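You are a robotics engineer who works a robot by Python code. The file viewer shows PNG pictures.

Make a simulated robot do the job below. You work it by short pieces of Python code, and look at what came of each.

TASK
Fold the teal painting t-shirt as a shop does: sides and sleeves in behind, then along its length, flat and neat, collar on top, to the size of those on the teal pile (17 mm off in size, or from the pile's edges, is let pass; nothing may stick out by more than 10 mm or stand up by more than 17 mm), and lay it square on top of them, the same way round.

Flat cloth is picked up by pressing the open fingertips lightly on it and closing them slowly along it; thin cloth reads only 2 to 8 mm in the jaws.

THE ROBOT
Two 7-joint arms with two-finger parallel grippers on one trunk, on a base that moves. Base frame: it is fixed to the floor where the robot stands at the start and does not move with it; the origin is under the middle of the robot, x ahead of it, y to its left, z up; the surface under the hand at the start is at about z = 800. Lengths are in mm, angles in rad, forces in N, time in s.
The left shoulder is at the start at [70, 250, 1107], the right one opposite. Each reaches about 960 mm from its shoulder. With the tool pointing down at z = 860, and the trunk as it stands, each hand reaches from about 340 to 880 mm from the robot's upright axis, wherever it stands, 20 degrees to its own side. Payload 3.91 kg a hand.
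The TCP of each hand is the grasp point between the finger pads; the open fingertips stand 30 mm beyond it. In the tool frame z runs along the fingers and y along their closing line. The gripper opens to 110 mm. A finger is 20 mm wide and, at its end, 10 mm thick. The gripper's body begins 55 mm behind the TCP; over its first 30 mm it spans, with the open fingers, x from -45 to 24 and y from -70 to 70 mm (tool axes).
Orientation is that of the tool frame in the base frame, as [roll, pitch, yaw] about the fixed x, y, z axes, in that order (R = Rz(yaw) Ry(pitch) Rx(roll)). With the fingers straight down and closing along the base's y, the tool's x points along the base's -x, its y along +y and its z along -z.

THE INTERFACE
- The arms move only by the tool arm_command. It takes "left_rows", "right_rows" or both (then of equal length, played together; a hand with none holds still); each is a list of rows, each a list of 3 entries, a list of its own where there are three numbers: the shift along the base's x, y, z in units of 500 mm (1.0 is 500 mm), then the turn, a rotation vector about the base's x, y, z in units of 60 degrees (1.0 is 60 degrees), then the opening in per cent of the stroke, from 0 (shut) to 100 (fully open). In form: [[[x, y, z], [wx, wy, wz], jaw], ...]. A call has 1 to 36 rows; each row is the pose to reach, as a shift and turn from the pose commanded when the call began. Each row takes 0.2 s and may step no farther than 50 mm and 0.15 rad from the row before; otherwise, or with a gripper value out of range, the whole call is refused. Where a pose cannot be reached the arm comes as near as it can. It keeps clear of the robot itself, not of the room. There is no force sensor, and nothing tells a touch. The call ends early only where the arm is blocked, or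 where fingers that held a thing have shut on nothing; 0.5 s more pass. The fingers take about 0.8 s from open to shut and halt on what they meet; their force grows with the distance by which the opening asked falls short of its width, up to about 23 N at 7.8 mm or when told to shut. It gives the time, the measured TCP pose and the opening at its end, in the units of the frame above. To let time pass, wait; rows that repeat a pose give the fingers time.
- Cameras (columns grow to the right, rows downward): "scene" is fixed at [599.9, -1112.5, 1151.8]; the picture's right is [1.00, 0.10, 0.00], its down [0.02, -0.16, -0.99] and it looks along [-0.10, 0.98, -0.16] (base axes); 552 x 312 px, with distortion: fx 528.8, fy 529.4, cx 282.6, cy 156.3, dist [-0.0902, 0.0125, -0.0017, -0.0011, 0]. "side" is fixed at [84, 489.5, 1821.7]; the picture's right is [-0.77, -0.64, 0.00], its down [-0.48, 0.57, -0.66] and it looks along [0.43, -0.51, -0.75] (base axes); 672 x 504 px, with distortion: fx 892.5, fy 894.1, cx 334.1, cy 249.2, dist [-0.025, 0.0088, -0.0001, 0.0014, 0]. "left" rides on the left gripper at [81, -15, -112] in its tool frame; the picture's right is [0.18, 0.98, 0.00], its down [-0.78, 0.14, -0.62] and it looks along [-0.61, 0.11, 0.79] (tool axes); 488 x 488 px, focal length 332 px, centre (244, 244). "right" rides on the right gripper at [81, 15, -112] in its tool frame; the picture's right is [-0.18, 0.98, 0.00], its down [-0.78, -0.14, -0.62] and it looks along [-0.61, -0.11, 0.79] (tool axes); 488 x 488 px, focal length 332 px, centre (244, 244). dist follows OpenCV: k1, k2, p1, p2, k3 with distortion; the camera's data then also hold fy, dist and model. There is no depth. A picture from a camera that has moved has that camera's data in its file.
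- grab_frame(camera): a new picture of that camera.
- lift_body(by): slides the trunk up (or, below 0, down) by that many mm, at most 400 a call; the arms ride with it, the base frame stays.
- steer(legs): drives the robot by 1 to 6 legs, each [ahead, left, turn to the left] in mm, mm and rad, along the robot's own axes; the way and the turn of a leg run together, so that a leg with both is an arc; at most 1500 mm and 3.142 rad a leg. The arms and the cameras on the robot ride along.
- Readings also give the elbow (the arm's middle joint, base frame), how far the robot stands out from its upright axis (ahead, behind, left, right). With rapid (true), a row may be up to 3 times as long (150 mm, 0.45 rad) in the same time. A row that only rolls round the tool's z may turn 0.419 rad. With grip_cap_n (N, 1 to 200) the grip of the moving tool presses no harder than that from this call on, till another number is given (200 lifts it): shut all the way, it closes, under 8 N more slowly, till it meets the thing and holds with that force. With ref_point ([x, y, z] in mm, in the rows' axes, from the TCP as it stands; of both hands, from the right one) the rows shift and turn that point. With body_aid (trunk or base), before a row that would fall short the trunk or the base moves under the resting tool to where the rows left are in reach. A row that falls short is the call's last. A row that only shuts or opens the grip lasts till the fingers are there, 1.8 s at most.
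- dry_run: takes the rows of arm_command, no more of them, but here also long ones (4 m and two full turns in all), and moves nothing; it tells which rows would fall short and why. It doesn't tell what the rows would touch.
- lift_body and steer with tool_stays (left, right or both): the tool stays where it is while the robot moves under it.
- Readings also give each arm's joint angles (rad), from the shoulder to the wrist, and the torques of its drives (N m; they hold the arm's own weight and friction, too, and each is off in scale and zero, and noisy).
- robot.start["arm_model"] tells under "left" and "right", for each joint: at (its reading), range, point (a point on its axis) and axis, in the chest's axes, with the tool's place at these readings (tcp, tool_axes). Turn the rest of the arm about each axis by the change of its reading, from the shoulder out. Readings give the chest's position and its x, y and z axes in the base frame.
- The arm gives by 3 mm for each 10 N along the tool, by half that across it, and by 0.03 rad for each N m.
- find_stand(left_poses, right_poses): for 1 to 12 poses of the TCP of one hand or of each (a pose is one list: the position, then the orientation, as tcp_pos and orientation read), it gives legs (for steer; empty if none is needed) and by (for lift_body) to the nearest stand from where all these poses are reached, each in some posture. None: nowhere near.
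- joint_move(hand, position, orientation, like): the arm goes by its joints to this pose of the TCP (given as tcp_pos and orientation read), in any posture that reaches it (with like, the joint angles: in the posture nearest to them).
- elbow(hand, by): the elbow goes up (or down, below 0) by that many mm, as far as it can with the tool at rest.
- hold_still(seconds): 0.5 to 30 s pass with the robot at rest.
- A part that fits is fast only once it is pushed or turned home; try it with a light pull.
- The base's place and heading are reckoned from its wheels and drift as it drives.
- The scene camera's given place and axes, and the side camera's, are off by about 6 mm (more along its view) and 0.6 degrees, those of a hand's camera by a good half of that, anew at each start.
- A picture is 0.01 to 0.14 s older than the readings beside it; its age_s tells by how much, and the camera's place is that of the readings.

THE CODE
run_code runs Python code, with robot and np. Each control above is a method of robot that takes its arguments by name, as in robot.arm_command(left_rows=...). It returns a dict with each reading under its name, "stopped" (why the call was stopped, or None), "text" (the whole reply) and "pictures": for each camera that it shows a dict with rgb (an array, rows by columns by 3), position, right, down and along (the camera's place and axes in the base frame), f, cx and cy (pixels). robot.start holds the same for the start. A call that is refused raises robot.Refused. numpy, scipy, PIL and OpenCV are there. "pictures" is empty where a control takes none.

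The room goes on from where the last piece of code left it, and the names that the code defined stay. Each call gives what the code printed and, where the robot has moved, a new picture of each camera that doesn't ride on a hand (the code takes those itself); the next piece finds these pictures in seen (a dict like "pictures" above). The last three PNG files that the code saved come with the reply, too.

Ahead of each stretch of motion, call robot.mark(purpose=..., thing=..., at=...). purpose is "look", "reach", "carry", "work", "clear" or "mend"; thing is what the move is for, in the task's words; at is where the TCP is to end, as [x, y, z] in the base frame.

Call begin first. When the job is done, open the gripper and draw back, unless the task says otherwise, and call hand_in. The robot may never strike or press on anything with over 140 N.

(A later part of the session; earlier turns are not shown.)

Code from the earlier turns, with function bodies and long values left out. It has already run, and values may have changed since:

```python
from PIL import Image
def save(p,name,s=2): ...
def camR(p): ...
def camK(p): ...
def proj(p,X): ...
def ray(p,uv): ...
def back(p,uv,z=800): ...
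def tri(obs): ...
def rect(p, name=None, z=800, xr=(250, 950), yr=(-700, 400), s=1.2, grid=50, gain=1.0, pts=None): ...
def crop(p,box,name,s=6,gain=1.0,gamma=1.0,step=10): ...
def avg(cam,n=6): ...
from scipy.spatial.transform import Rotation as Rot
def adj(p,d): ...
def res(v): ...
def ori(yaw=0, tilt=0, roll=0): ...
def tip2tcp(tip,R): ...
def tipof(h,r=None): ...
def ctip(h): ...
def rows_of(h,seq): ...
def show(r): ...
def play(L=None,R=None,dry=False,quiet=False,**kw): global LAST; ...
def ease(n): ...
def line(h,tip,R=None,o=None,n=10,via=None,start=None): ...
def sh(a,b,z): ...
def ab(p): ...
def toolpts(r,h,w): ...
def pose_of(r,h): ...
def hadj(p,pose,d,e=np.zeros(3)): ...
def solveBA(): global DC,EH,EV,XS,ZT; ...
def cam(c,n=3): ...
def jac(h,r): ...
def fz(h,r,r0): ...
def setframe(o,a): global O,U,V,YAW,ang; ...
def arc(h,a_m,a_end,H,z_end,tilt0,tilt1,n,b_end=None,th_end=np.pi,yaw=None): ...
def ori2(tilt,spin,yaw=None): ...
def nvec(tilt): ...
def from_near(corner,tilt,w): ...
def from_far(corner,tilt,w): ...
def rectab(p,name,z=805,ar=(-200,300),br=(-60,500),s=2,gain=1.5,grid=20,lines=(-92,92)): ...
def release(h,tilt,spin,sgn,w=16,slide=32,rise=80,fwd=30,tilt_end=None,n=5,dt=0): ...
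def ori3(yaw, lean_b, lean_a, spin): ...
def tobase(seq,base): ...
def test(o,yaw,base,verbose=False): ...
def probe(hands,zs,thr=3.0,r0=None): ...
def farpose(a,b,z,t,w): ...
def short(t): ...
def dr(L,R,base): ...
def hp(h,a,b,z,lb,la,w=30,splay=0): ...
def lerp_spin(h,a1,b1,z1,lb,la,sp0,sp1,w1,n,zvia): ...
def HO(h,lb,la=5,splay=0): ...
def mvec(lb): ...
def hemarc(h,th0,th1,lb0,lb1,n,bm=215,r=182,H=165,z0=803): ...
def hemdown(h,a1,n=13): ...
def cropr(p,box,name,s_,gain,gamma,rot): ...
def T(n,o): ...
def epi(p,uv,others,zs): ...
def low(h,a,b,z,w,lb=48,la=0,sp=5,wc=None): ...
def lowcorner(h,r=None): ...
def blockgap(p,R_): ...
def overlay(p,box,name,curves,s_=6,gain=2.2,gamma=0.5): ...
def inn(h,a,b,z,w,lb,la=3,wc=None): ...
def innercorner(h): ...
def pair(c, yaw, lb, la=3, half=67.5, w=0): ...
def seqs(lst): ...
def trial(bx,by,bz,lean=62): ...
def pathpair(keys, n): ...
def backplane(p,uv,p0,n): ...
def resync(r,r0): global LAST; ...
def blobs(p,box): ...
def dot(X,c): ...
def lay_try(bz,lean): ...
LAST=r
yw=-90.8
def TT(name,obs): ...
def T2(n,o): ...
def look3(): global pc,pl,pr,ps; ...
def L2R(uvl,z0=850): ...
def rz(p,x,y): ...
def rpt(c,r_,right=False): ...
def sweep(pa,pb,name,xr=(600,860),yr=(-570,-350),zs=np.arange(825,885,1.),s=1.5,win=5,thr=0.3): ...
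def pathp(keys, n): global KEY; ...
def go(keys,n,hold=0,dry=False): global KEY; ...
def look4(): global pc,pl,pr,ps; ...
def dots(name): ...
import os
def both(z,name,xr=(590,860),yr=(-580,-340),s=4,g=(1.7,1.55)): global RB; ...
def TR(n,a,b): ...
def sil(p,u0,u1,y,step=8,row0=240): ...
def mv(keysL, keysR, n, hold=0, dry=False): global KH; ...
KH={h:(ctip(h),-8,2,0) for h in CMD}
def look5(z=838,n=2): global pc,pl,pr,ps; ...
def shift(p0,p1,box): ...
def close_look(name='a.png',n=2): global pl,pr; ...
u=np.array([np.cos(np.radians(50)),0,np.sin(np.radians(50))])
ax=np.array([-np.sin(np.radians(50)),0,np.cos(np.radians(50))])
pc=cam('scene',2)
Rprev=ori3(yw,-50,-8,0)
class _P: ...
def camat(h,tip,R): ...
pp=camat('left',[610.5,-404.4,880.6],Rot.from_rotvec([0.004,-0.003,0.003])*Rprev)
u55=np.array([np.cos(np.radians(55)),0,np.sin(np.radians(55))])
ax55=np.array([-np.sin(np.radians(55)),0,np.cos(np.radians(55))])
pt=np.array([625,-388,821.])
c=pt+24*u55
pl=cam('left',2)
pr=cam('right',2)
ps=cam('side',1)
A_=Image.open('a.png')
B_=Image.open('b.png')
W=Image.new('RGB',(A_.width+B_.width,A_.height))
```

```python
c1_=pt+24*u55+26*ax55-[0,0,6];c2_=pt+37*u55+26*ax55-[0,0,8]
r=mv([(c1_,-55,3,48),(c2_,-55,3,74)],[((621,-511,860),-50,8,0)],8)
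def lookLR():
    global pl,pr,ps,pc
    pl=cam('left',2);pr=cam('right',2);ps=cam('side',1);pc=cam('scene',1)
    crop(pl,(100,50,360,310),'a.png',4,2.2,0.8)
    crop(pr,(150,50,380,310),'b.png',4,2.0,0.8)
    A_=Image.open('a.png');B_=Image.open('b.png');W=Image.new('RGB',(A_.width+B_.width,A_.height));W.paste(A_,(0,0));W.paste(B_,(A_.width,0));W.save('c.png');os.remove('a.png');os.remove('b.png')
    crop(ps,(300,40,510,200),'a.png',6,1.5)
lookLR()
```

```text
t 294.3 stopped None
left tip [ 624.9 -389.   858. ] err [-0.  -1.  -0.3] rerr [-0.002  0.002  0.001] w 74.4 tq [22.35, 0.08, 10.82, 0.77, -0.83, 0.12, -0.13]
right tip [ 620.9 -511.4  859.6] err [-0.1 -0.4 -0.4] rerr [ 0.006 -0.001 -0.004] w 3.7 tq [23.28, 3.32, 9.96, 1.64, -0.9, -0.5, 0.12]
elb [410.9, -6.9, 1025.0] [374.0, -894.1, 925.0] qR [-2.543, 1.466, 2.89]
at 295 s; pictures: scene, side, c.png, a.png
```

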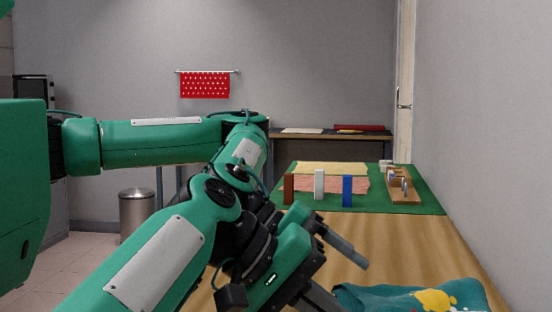

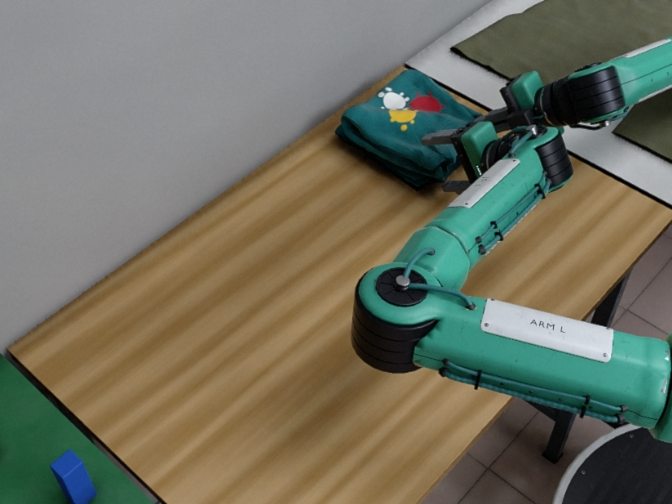

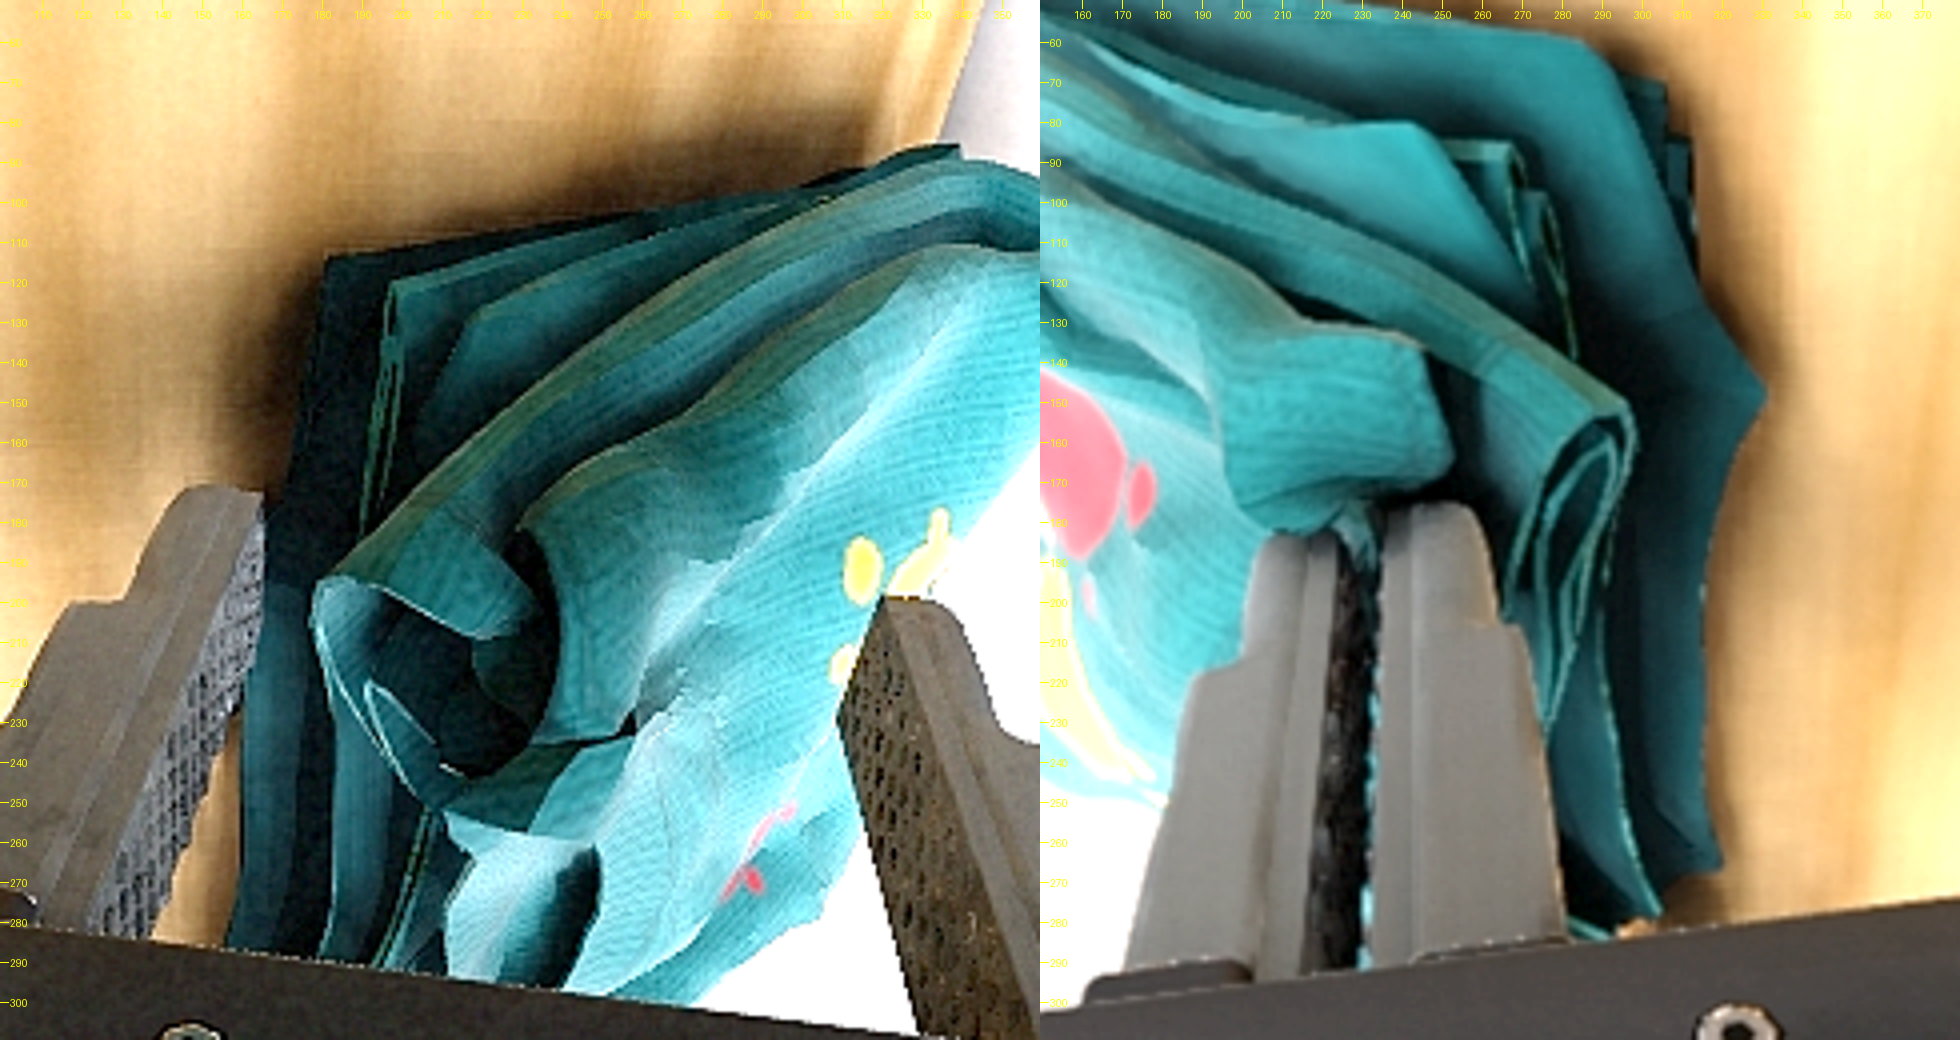

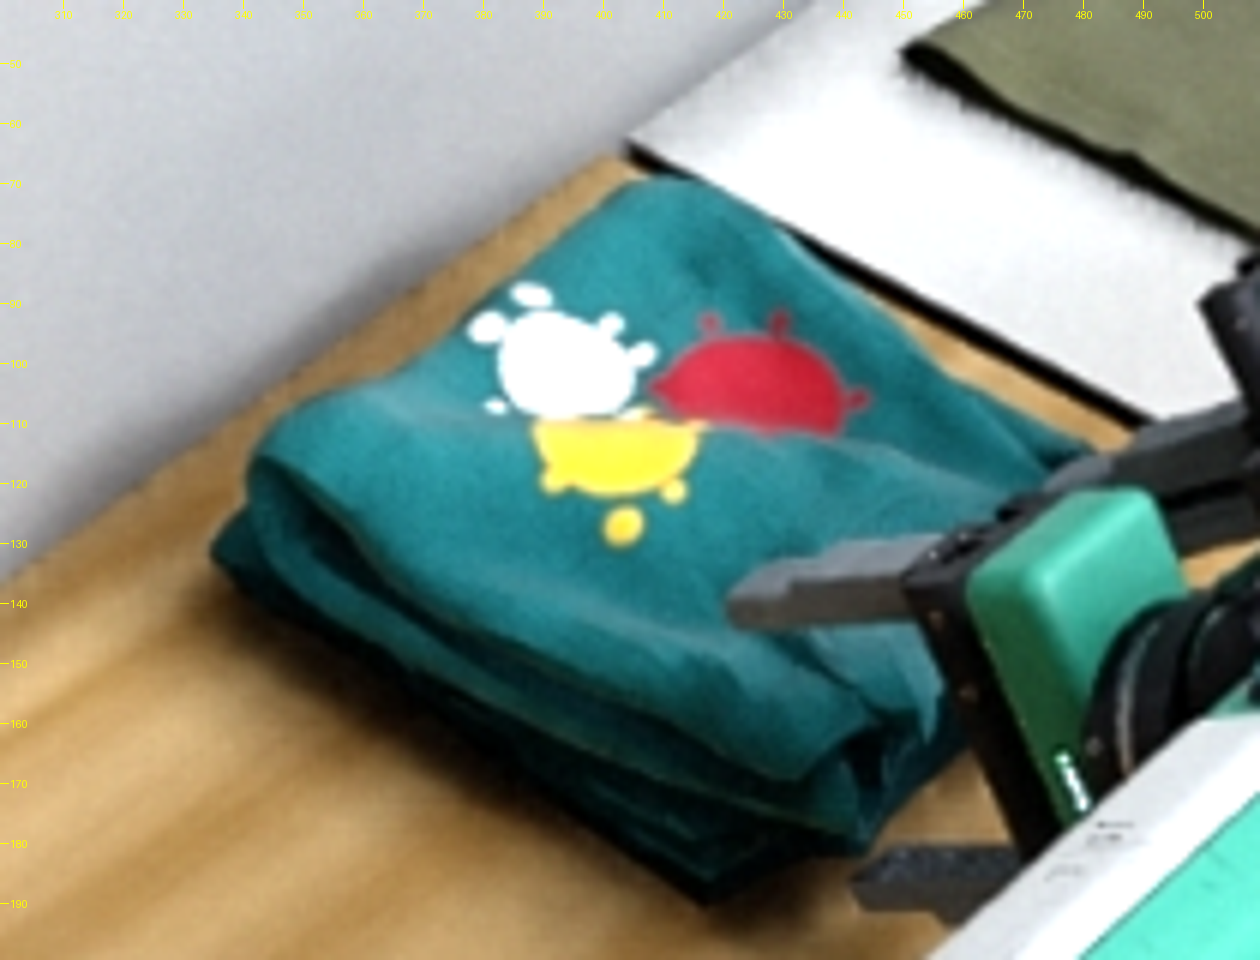

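```python
pt=np.array([622,-388,822.]);c=pt+37*u55
r=mv([(c,-55,3,74)],None,5)
pl=cam('left',1);crop(pl,(100,100,360,310),'d.png',4,2.2,0.8)
pe=np.array([630,-388,837.])
r=mv([(np.array([625,-388,831.])+26*u55,-55,3,52),(pe+12*u55,-55,3,24),(pe+3*u55,-55,3,0)],None,9,hold=2)
lookLR()
```

```text
t 296.0 stopped None
left tip [ 642.8 -389.1  852.3] err [-0.4 -1.1 -0. ] rerr [-0.003  0.002 -0.001] w 74.4 tq [22.2, 0.33, 11.49, 0.03, -0.9, 0.13, -0.32]
right tip [ 620.8 -511.4  859.7] err [-0.2 -0.4 -0.3] rerr [ 0.006 -0.001 -0.004] w 3.7 tq [23.48, 2.79, 9.82, 1.38, -0.93, -0.51, 0.15]
elb [411.9, -8.9, 1020.0] [374.1, -895.1, 924.9] qR [-2.543, 1.466, 2.89]
t 298.2 stopped None
left tip [ 631.7 -389.2  839.3] err [ 0.  -1.2 -0.1] rerr [-0.    -0.001 -0.001] w 6.3 tq [21.49, 1.19, 10.86, 0.35, -0.63, -0.03, -0.26]
right tip [ 620.8 -511.5  859.7] err [-0.2 -0.5 -0.3] rerr [ 0.006 -0.001 -0.004] w 3.7 tq [23.4, 2.83, 9.94, 1.38, -0.94, -0.49, 0.15]
elb [411.9, -9.0, 1015.9] [374.0, -895.0, 925.8] qR [-2.545, 1.464, 2.89]
at 302 s; pictures: scene, side, d.png, c.png, a.png
```

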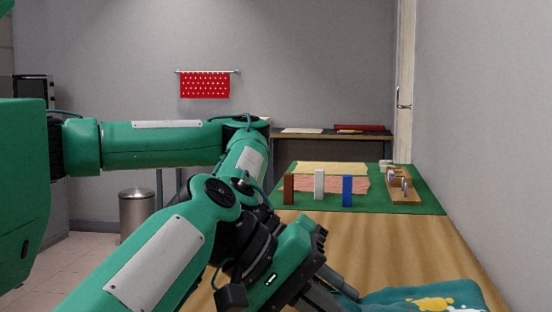

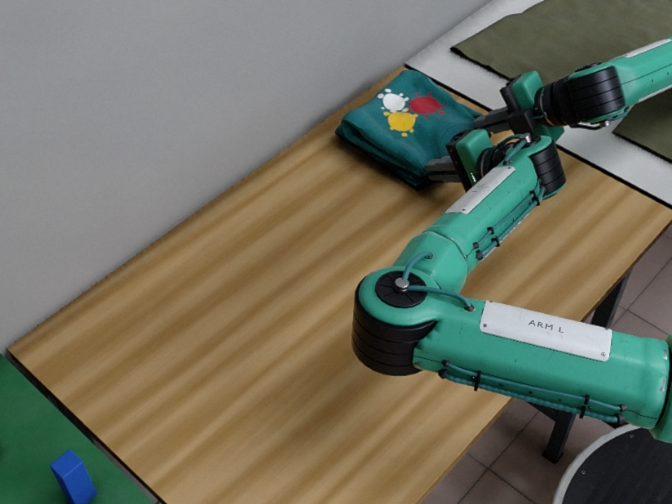

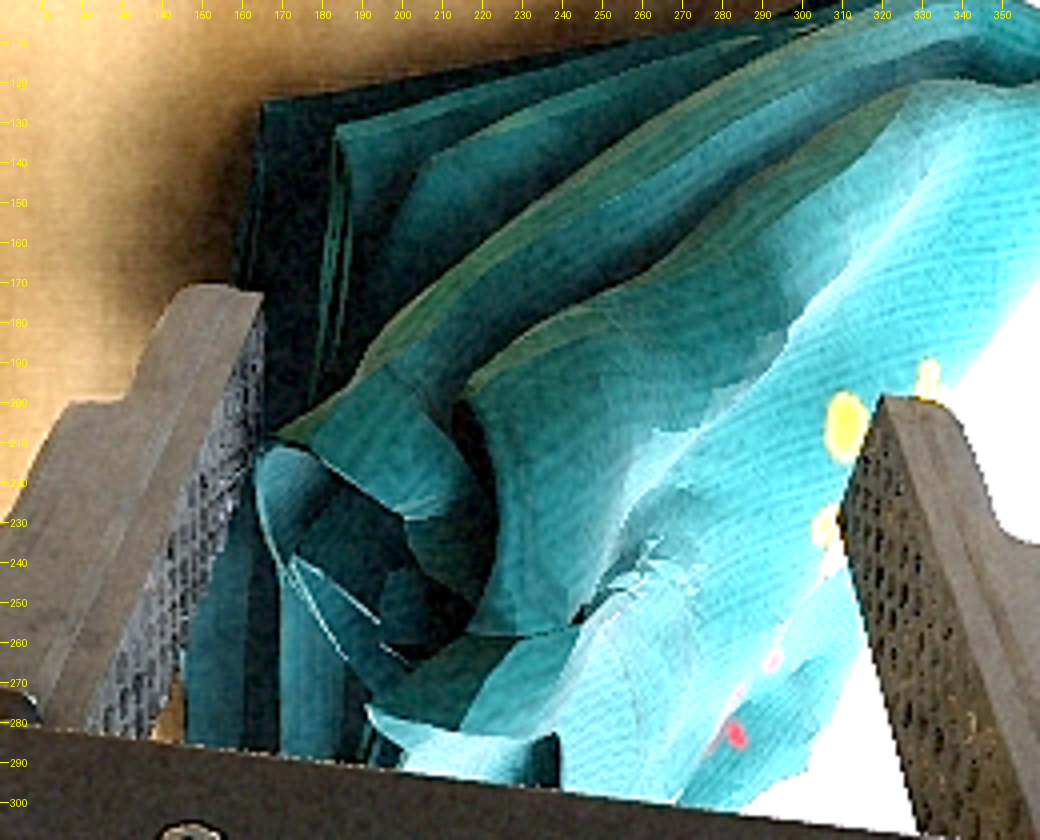

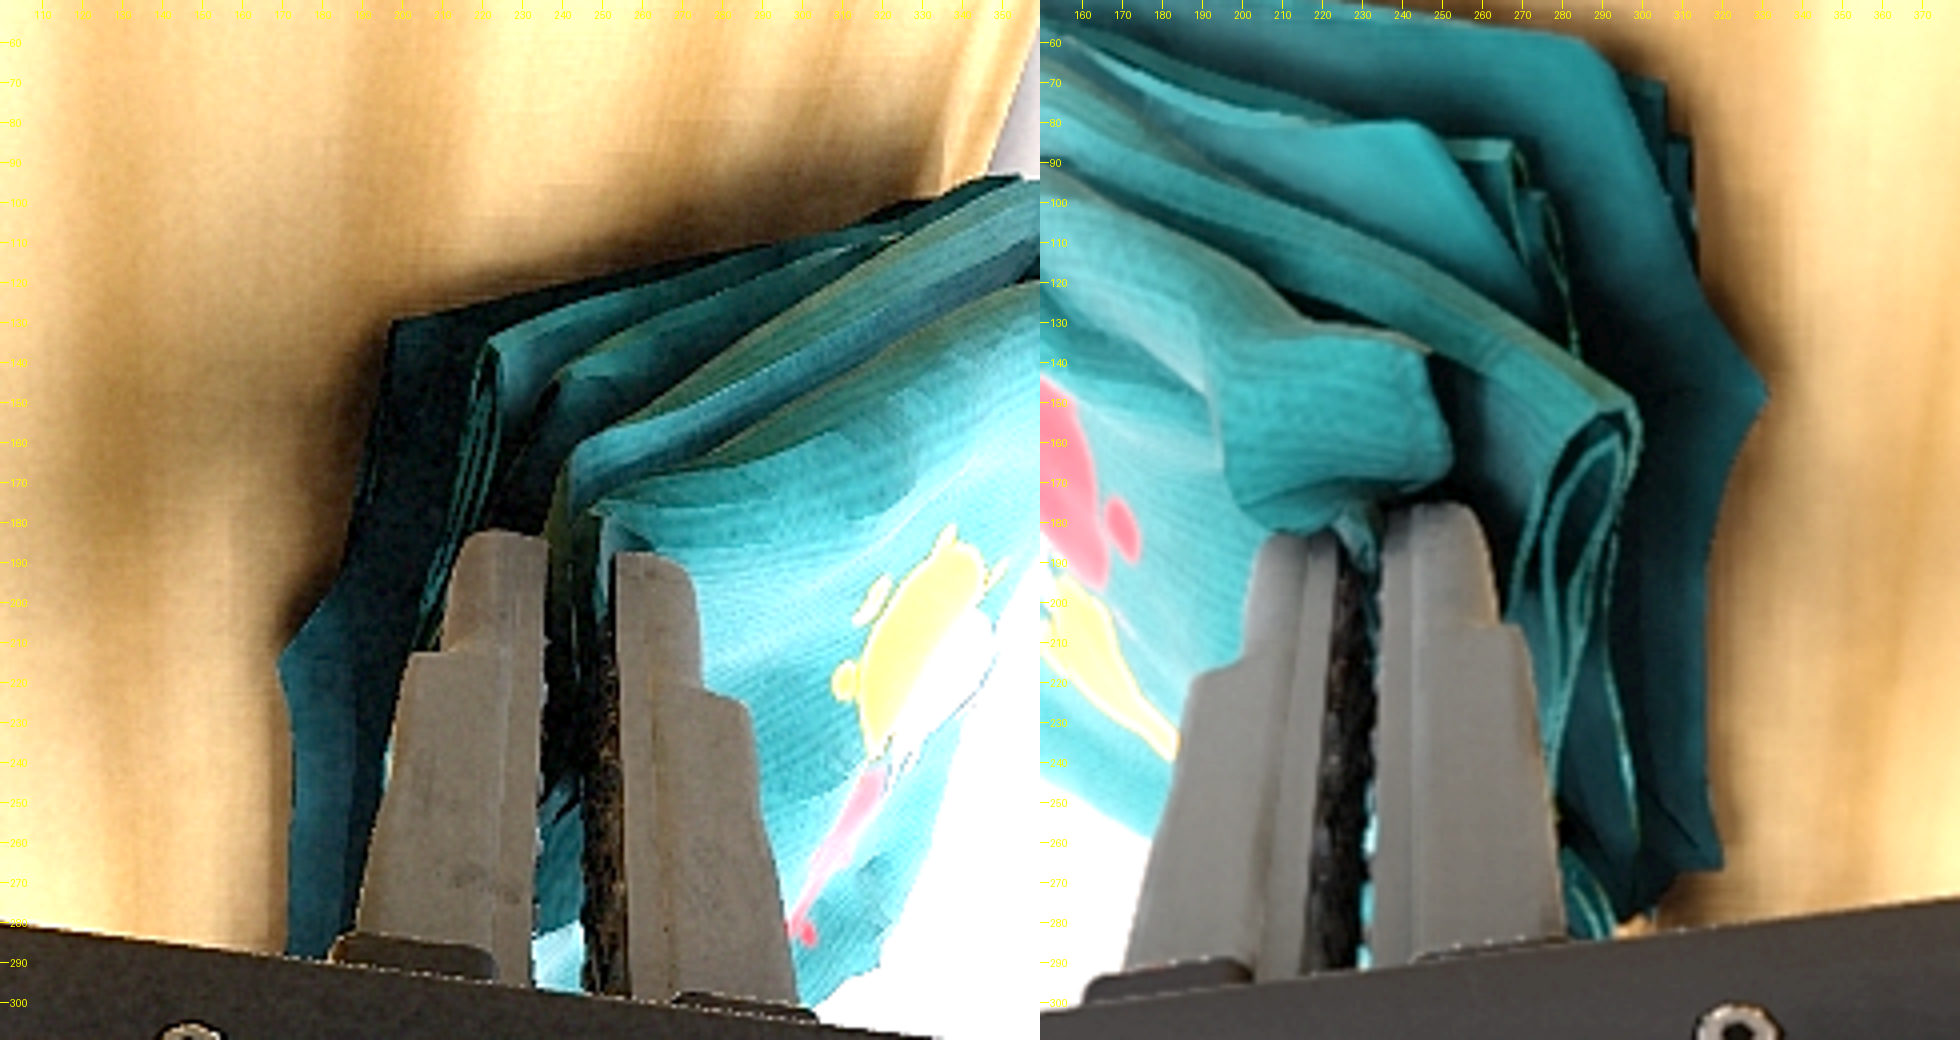

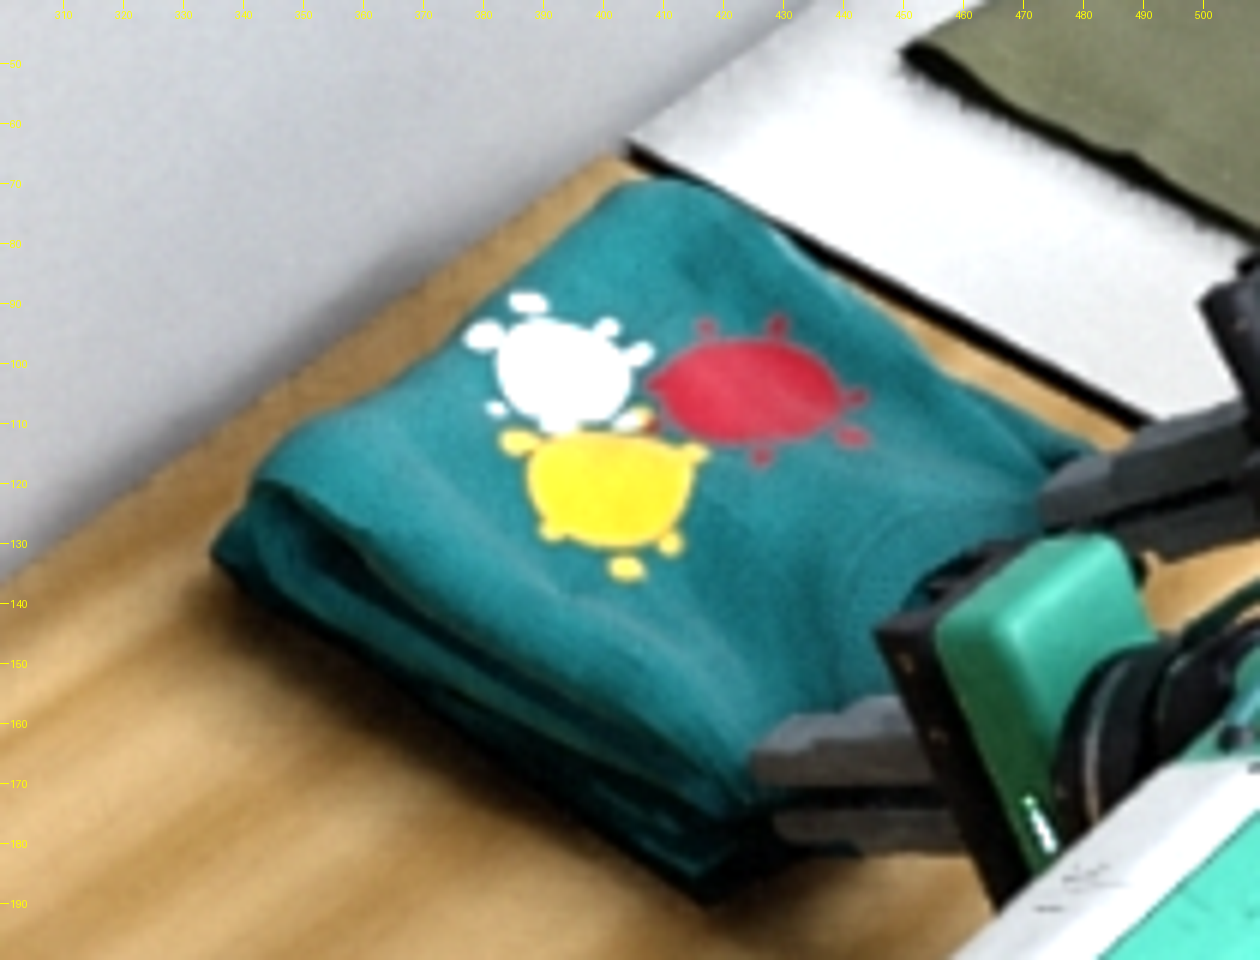

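```python
PR0=pr;tr=np.array([621,-511,860.])
r=mv(None,[(tr+12*u,-50,8,32)],4,hold=1)
r=mv(None,[(tr+12*u+36*ax-[0,0,8],-50,8,32),((590,-525,868),-54,4,60),((596,-528,858),-55,3,74)],10)
lookLR()
```

```text
t 303.0 stopped None
left tip [ 631.8 -389.2  839.3] err [ 0.1 -1.2 -0.1] rerr [-0.    -0.001 -0.001] w 6.3 tq [22.43, 1.37, 10.61, 0.62, -0.82, -0.01, -0.24]
right tip [ 628.1 -511.8  868.3] err [-0.6 -0.8 -0.9] rerr [ 0.006  0.002 -0.004] w 31.8 tq [24.04, 3.26, 10.09, 1.16, -0.91, -0.58, 0.09]
elb [411.9, -9.0, 1015.9] [376.0, -893.0, 930.0] qR [-2.52, 1.463, 2.871]
t 306.1 stopped None
left tip [ 631.8 -389.3  839.3] err [ 0.1 -1.3 -0.1] rerr [-0.    -0.001 -0.001] w 6.3 tq [21.49, 1.39, 10.5, 0.27, -0.66, 0.02, -0.22]
right tip [ 595.8 -528.7  857.2] err [-0.2 -0.7 -0.8] rerr [ 0.006 -0.001  0.002] w 74.0 tq [22.34, 3.33, 9.6, 1.63, -1.09, -0.47, 0.15]
elb [411.9, -9.0, 1015.0] [369.2, -902.2, 925.1] qR [-2.679, 1.573, 2.976]
at 306 s; pictures: scene, side, c.png, a.png
```

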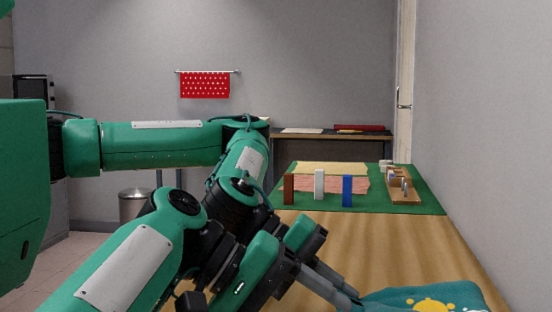

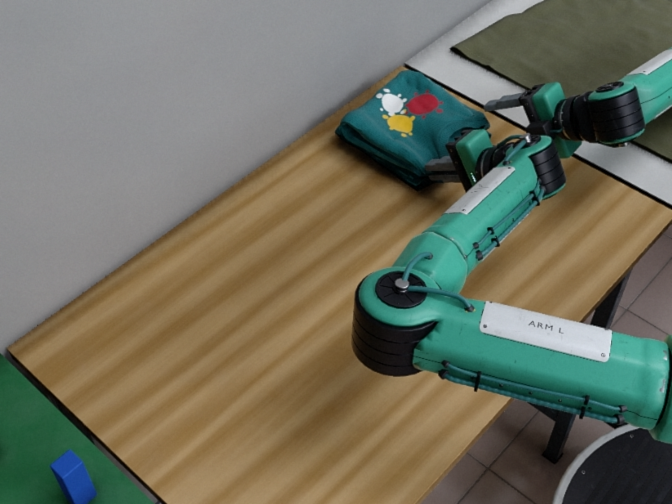

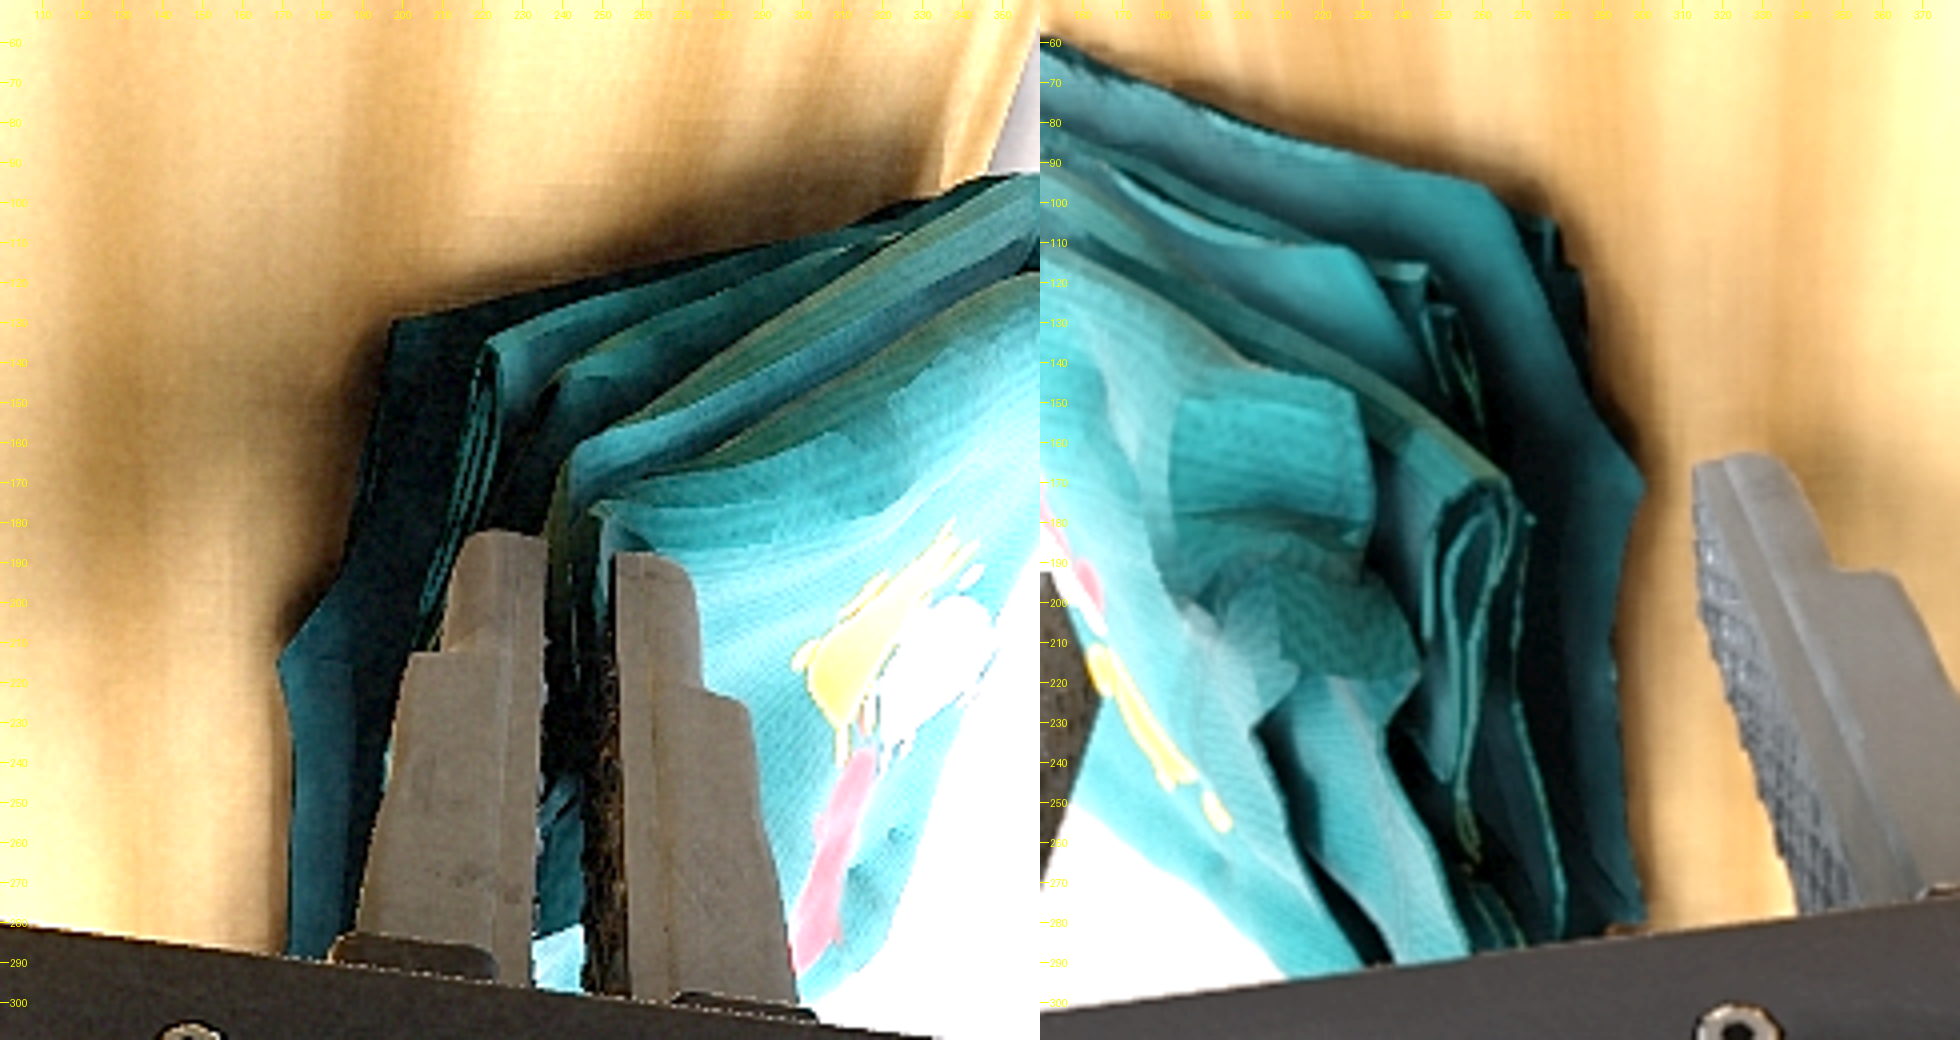

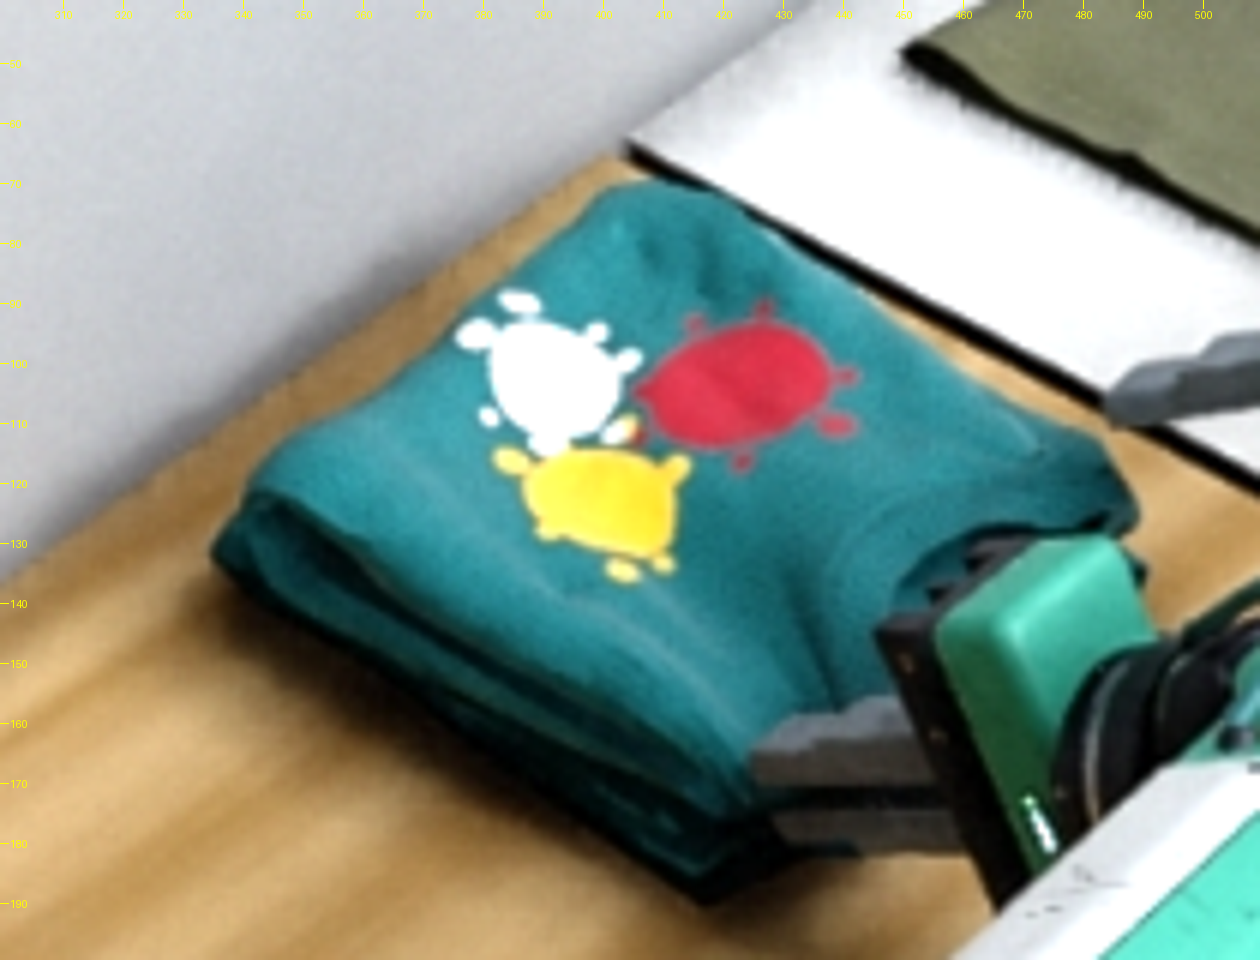

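```python
for nm,a,b in [('loop top',(291,151),(260,168)),('loop low',(298,158),(268,177)),('inner loop',(292,161),(263,176)),('low tip',(331,148),(300,171)),('pile hem',(267,85),(245,116)),('pile shoulder',(243,80),(224,111))]:
    T2(nm,[(PR0,a),(pr,b)])
print(pr['position'])
print('pile tip',back(pr,(272,179),820).round(0),'shoulder',[back(pr,(227,148),z).round(0) for z in (845,852)],'tip',[back(pr,(244,216),z).round(0) for z in (850,856)])
```

```text
loop top [ 604.9 -529.9  835.4] [[0.3, -2.4], [-0.3, 2.0]]
loop low [ 606.8 -521.9  829.9] [[0.1, -0.9], [-0.1, 0.7]]
inner loop [ 607.3 -522.9  833.1] [[0.4, -2.8], [-0.5, 2.3]]
low tip [ 604.3 -516.8  809.2] [[0.0, -0.4], [-0.0, 0.3]]
pile hem [ 629.1 -548.9  823.2] [[-0.1, -0.6], [0.0, 0.4]]
pile shoulder [ 633.5 -554.3  832.9] [[-0.1, -0.8], [0.1, 0.6]]
[ 473.75109391 -613.53810762  919.44238682]
pile tip [ 617. -512.  820.] shoulder [array([ 617., -543.,  845.]), array([ 603., -550.,  852.])] tip [array([ 606., -508.,  850.]), array([ 595., -517.,  856.])]
at 306 s; pictures: none, as the robot has not moved
```

```python
print(KH, u55, ax55, yw)
lookLR()
```

```text
{'left': (array([ 631.72072931, -388.        ,  839.45745613]), -55, 3, 0), 'right': ((596, -528, 858), -55, 3, 74)} [0.57357644 0.         0.81915204] [-0.81915204  0.          0.57357644] -90.8
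at 306 s; pictures: c.png, a.png
```

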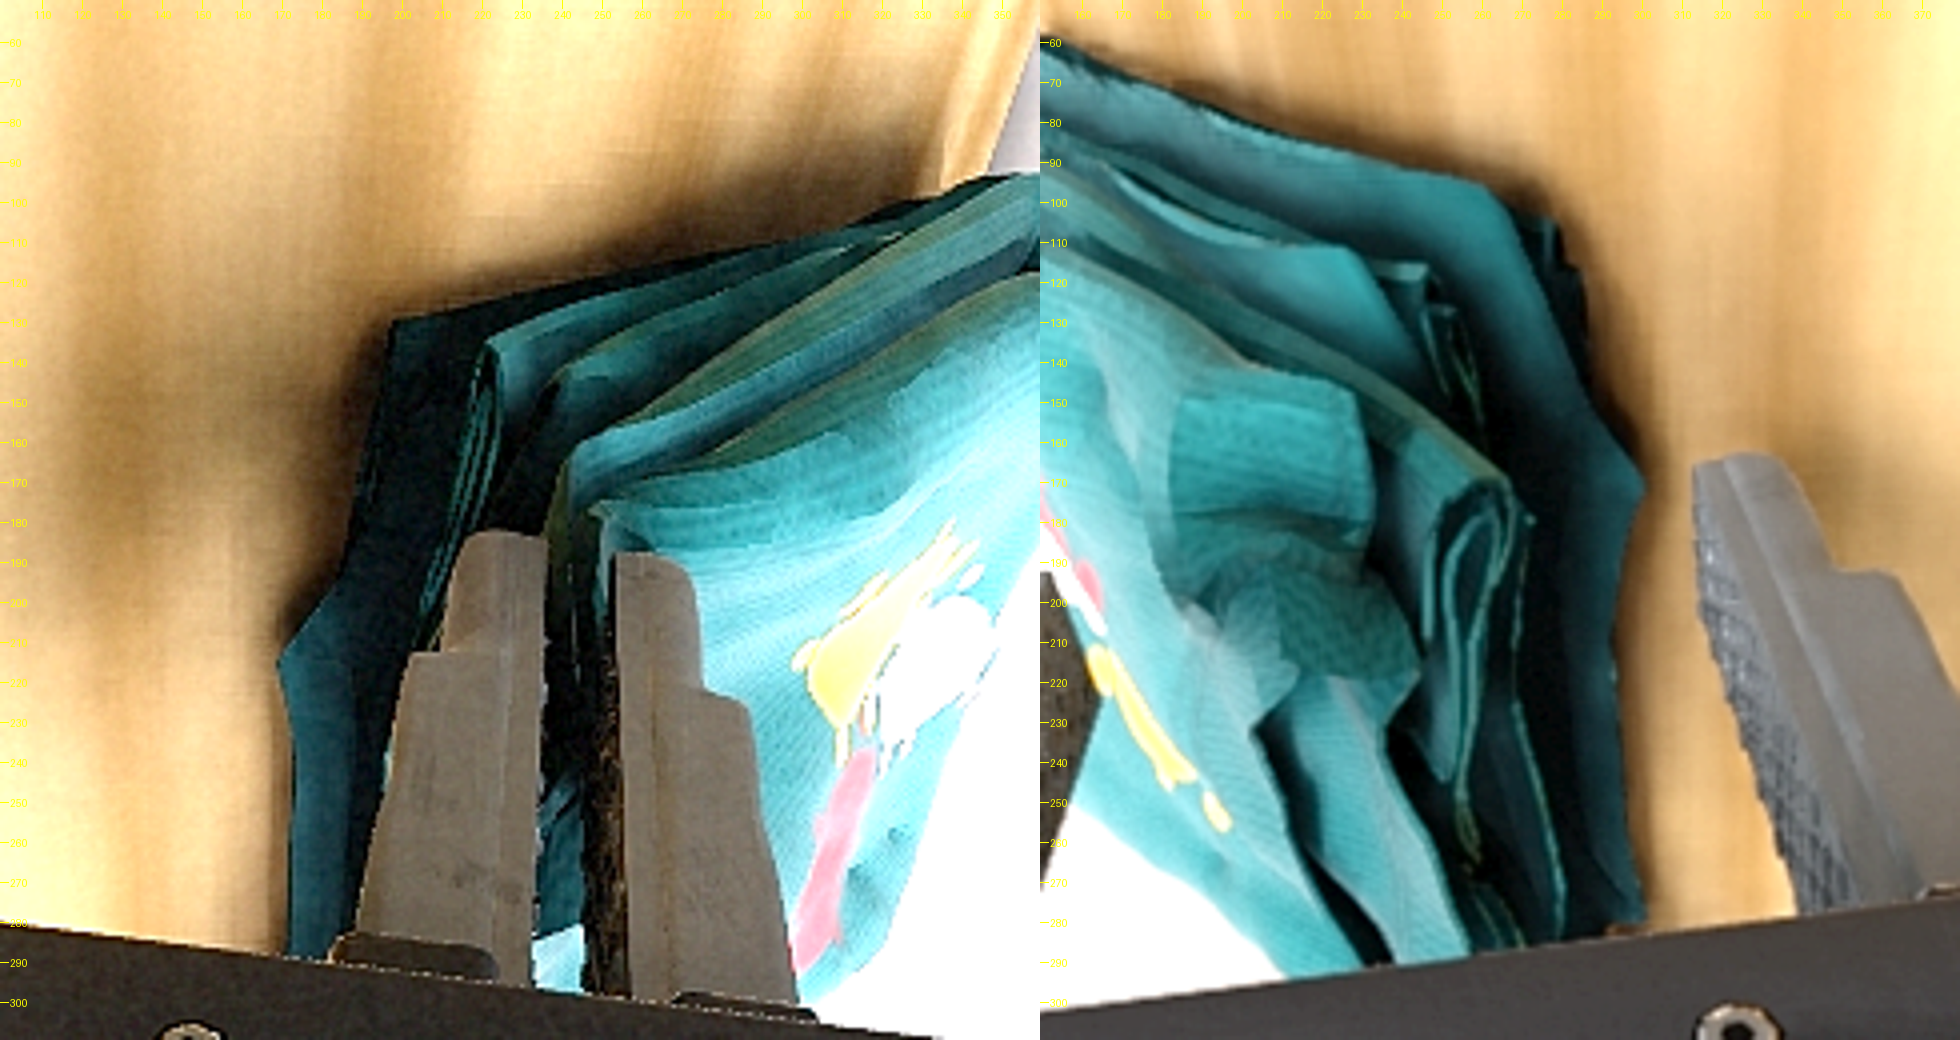

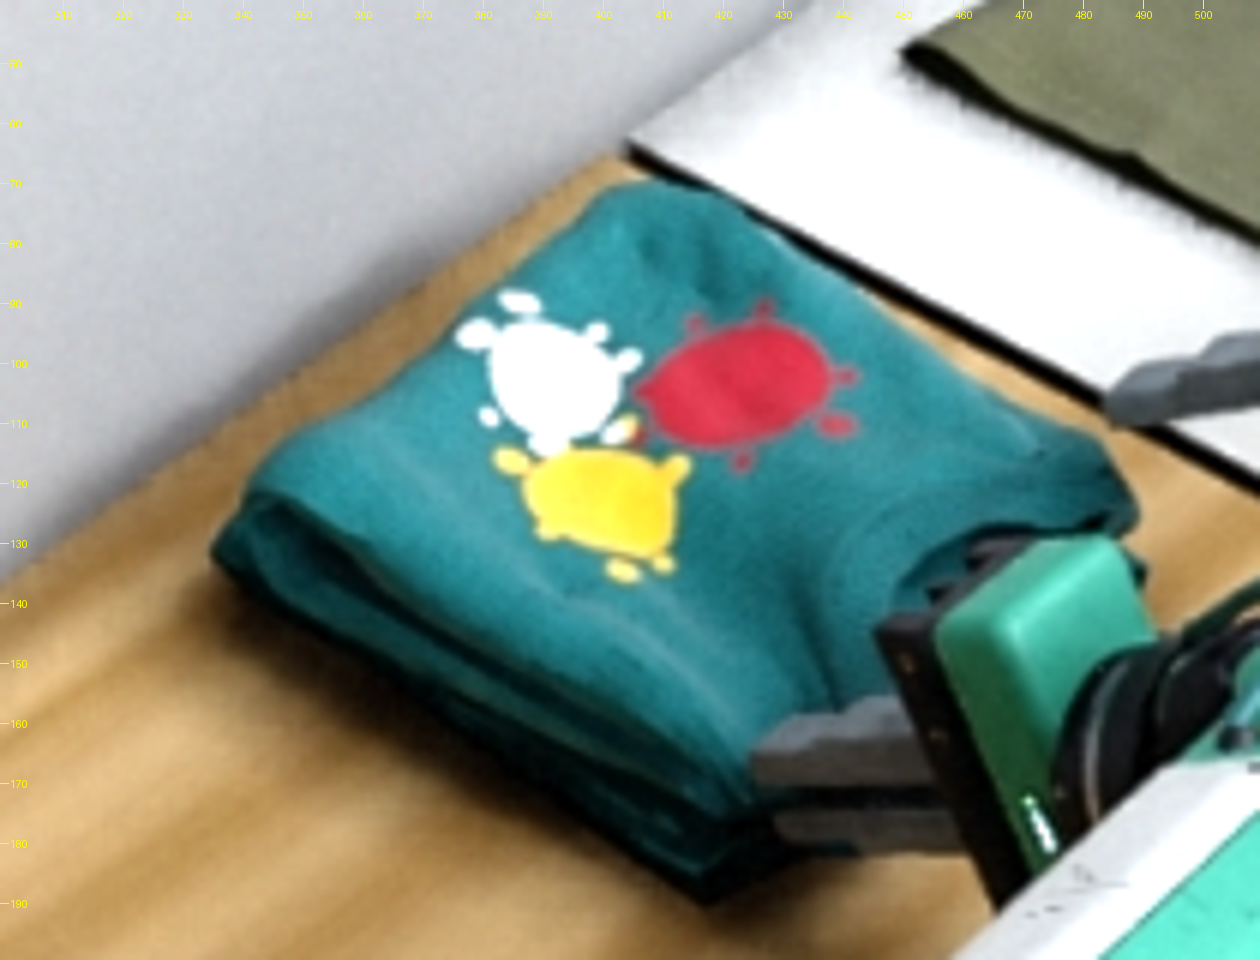

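```python
pt=np.array([619,-527,819.5]);c1=pt+37*u55
c0=c1+16*ax55+np.array([-4,0,-4.])
robot.mark(purpose="mend",thing="teal painting t-shirt, right corner",at=[float(v) for v in c1+30*ax55])
r=mv(None,[(c0,-55,3,74),(c1,-55,3,74)],9)
print(c0,c1)
lookLR()
```

```text
t 308.5 stopped None
left tip [ 631.7 -389.2  839.3] err [ 0.  -1.2 -0.1] rerr [-0.    -0.001 -0.001] w 6.3 tq [22.44, 1.29, 10.71, 0.1, -0.77, 0.04, -0.15]
right tip [ 639.8 -527.8  849.1] err [-0.4 -0.8 -0.7] rerr [0.008 0.001 0.002] w 74.0 tq [24.07, 3.46, 10.13, 1.08, -0.98, -0.5, 0.11]
elb [411.9, -9.0, 1015.0] [373.0, -895.0, 924.0] qR [-2.681, 1.473, 2.925]
[ 623.11589544 -527.          854.98584862] [ 640.22232814 -527.          849.80862564]
at 309 s; pictures: scene, side, c.png, a.png
```

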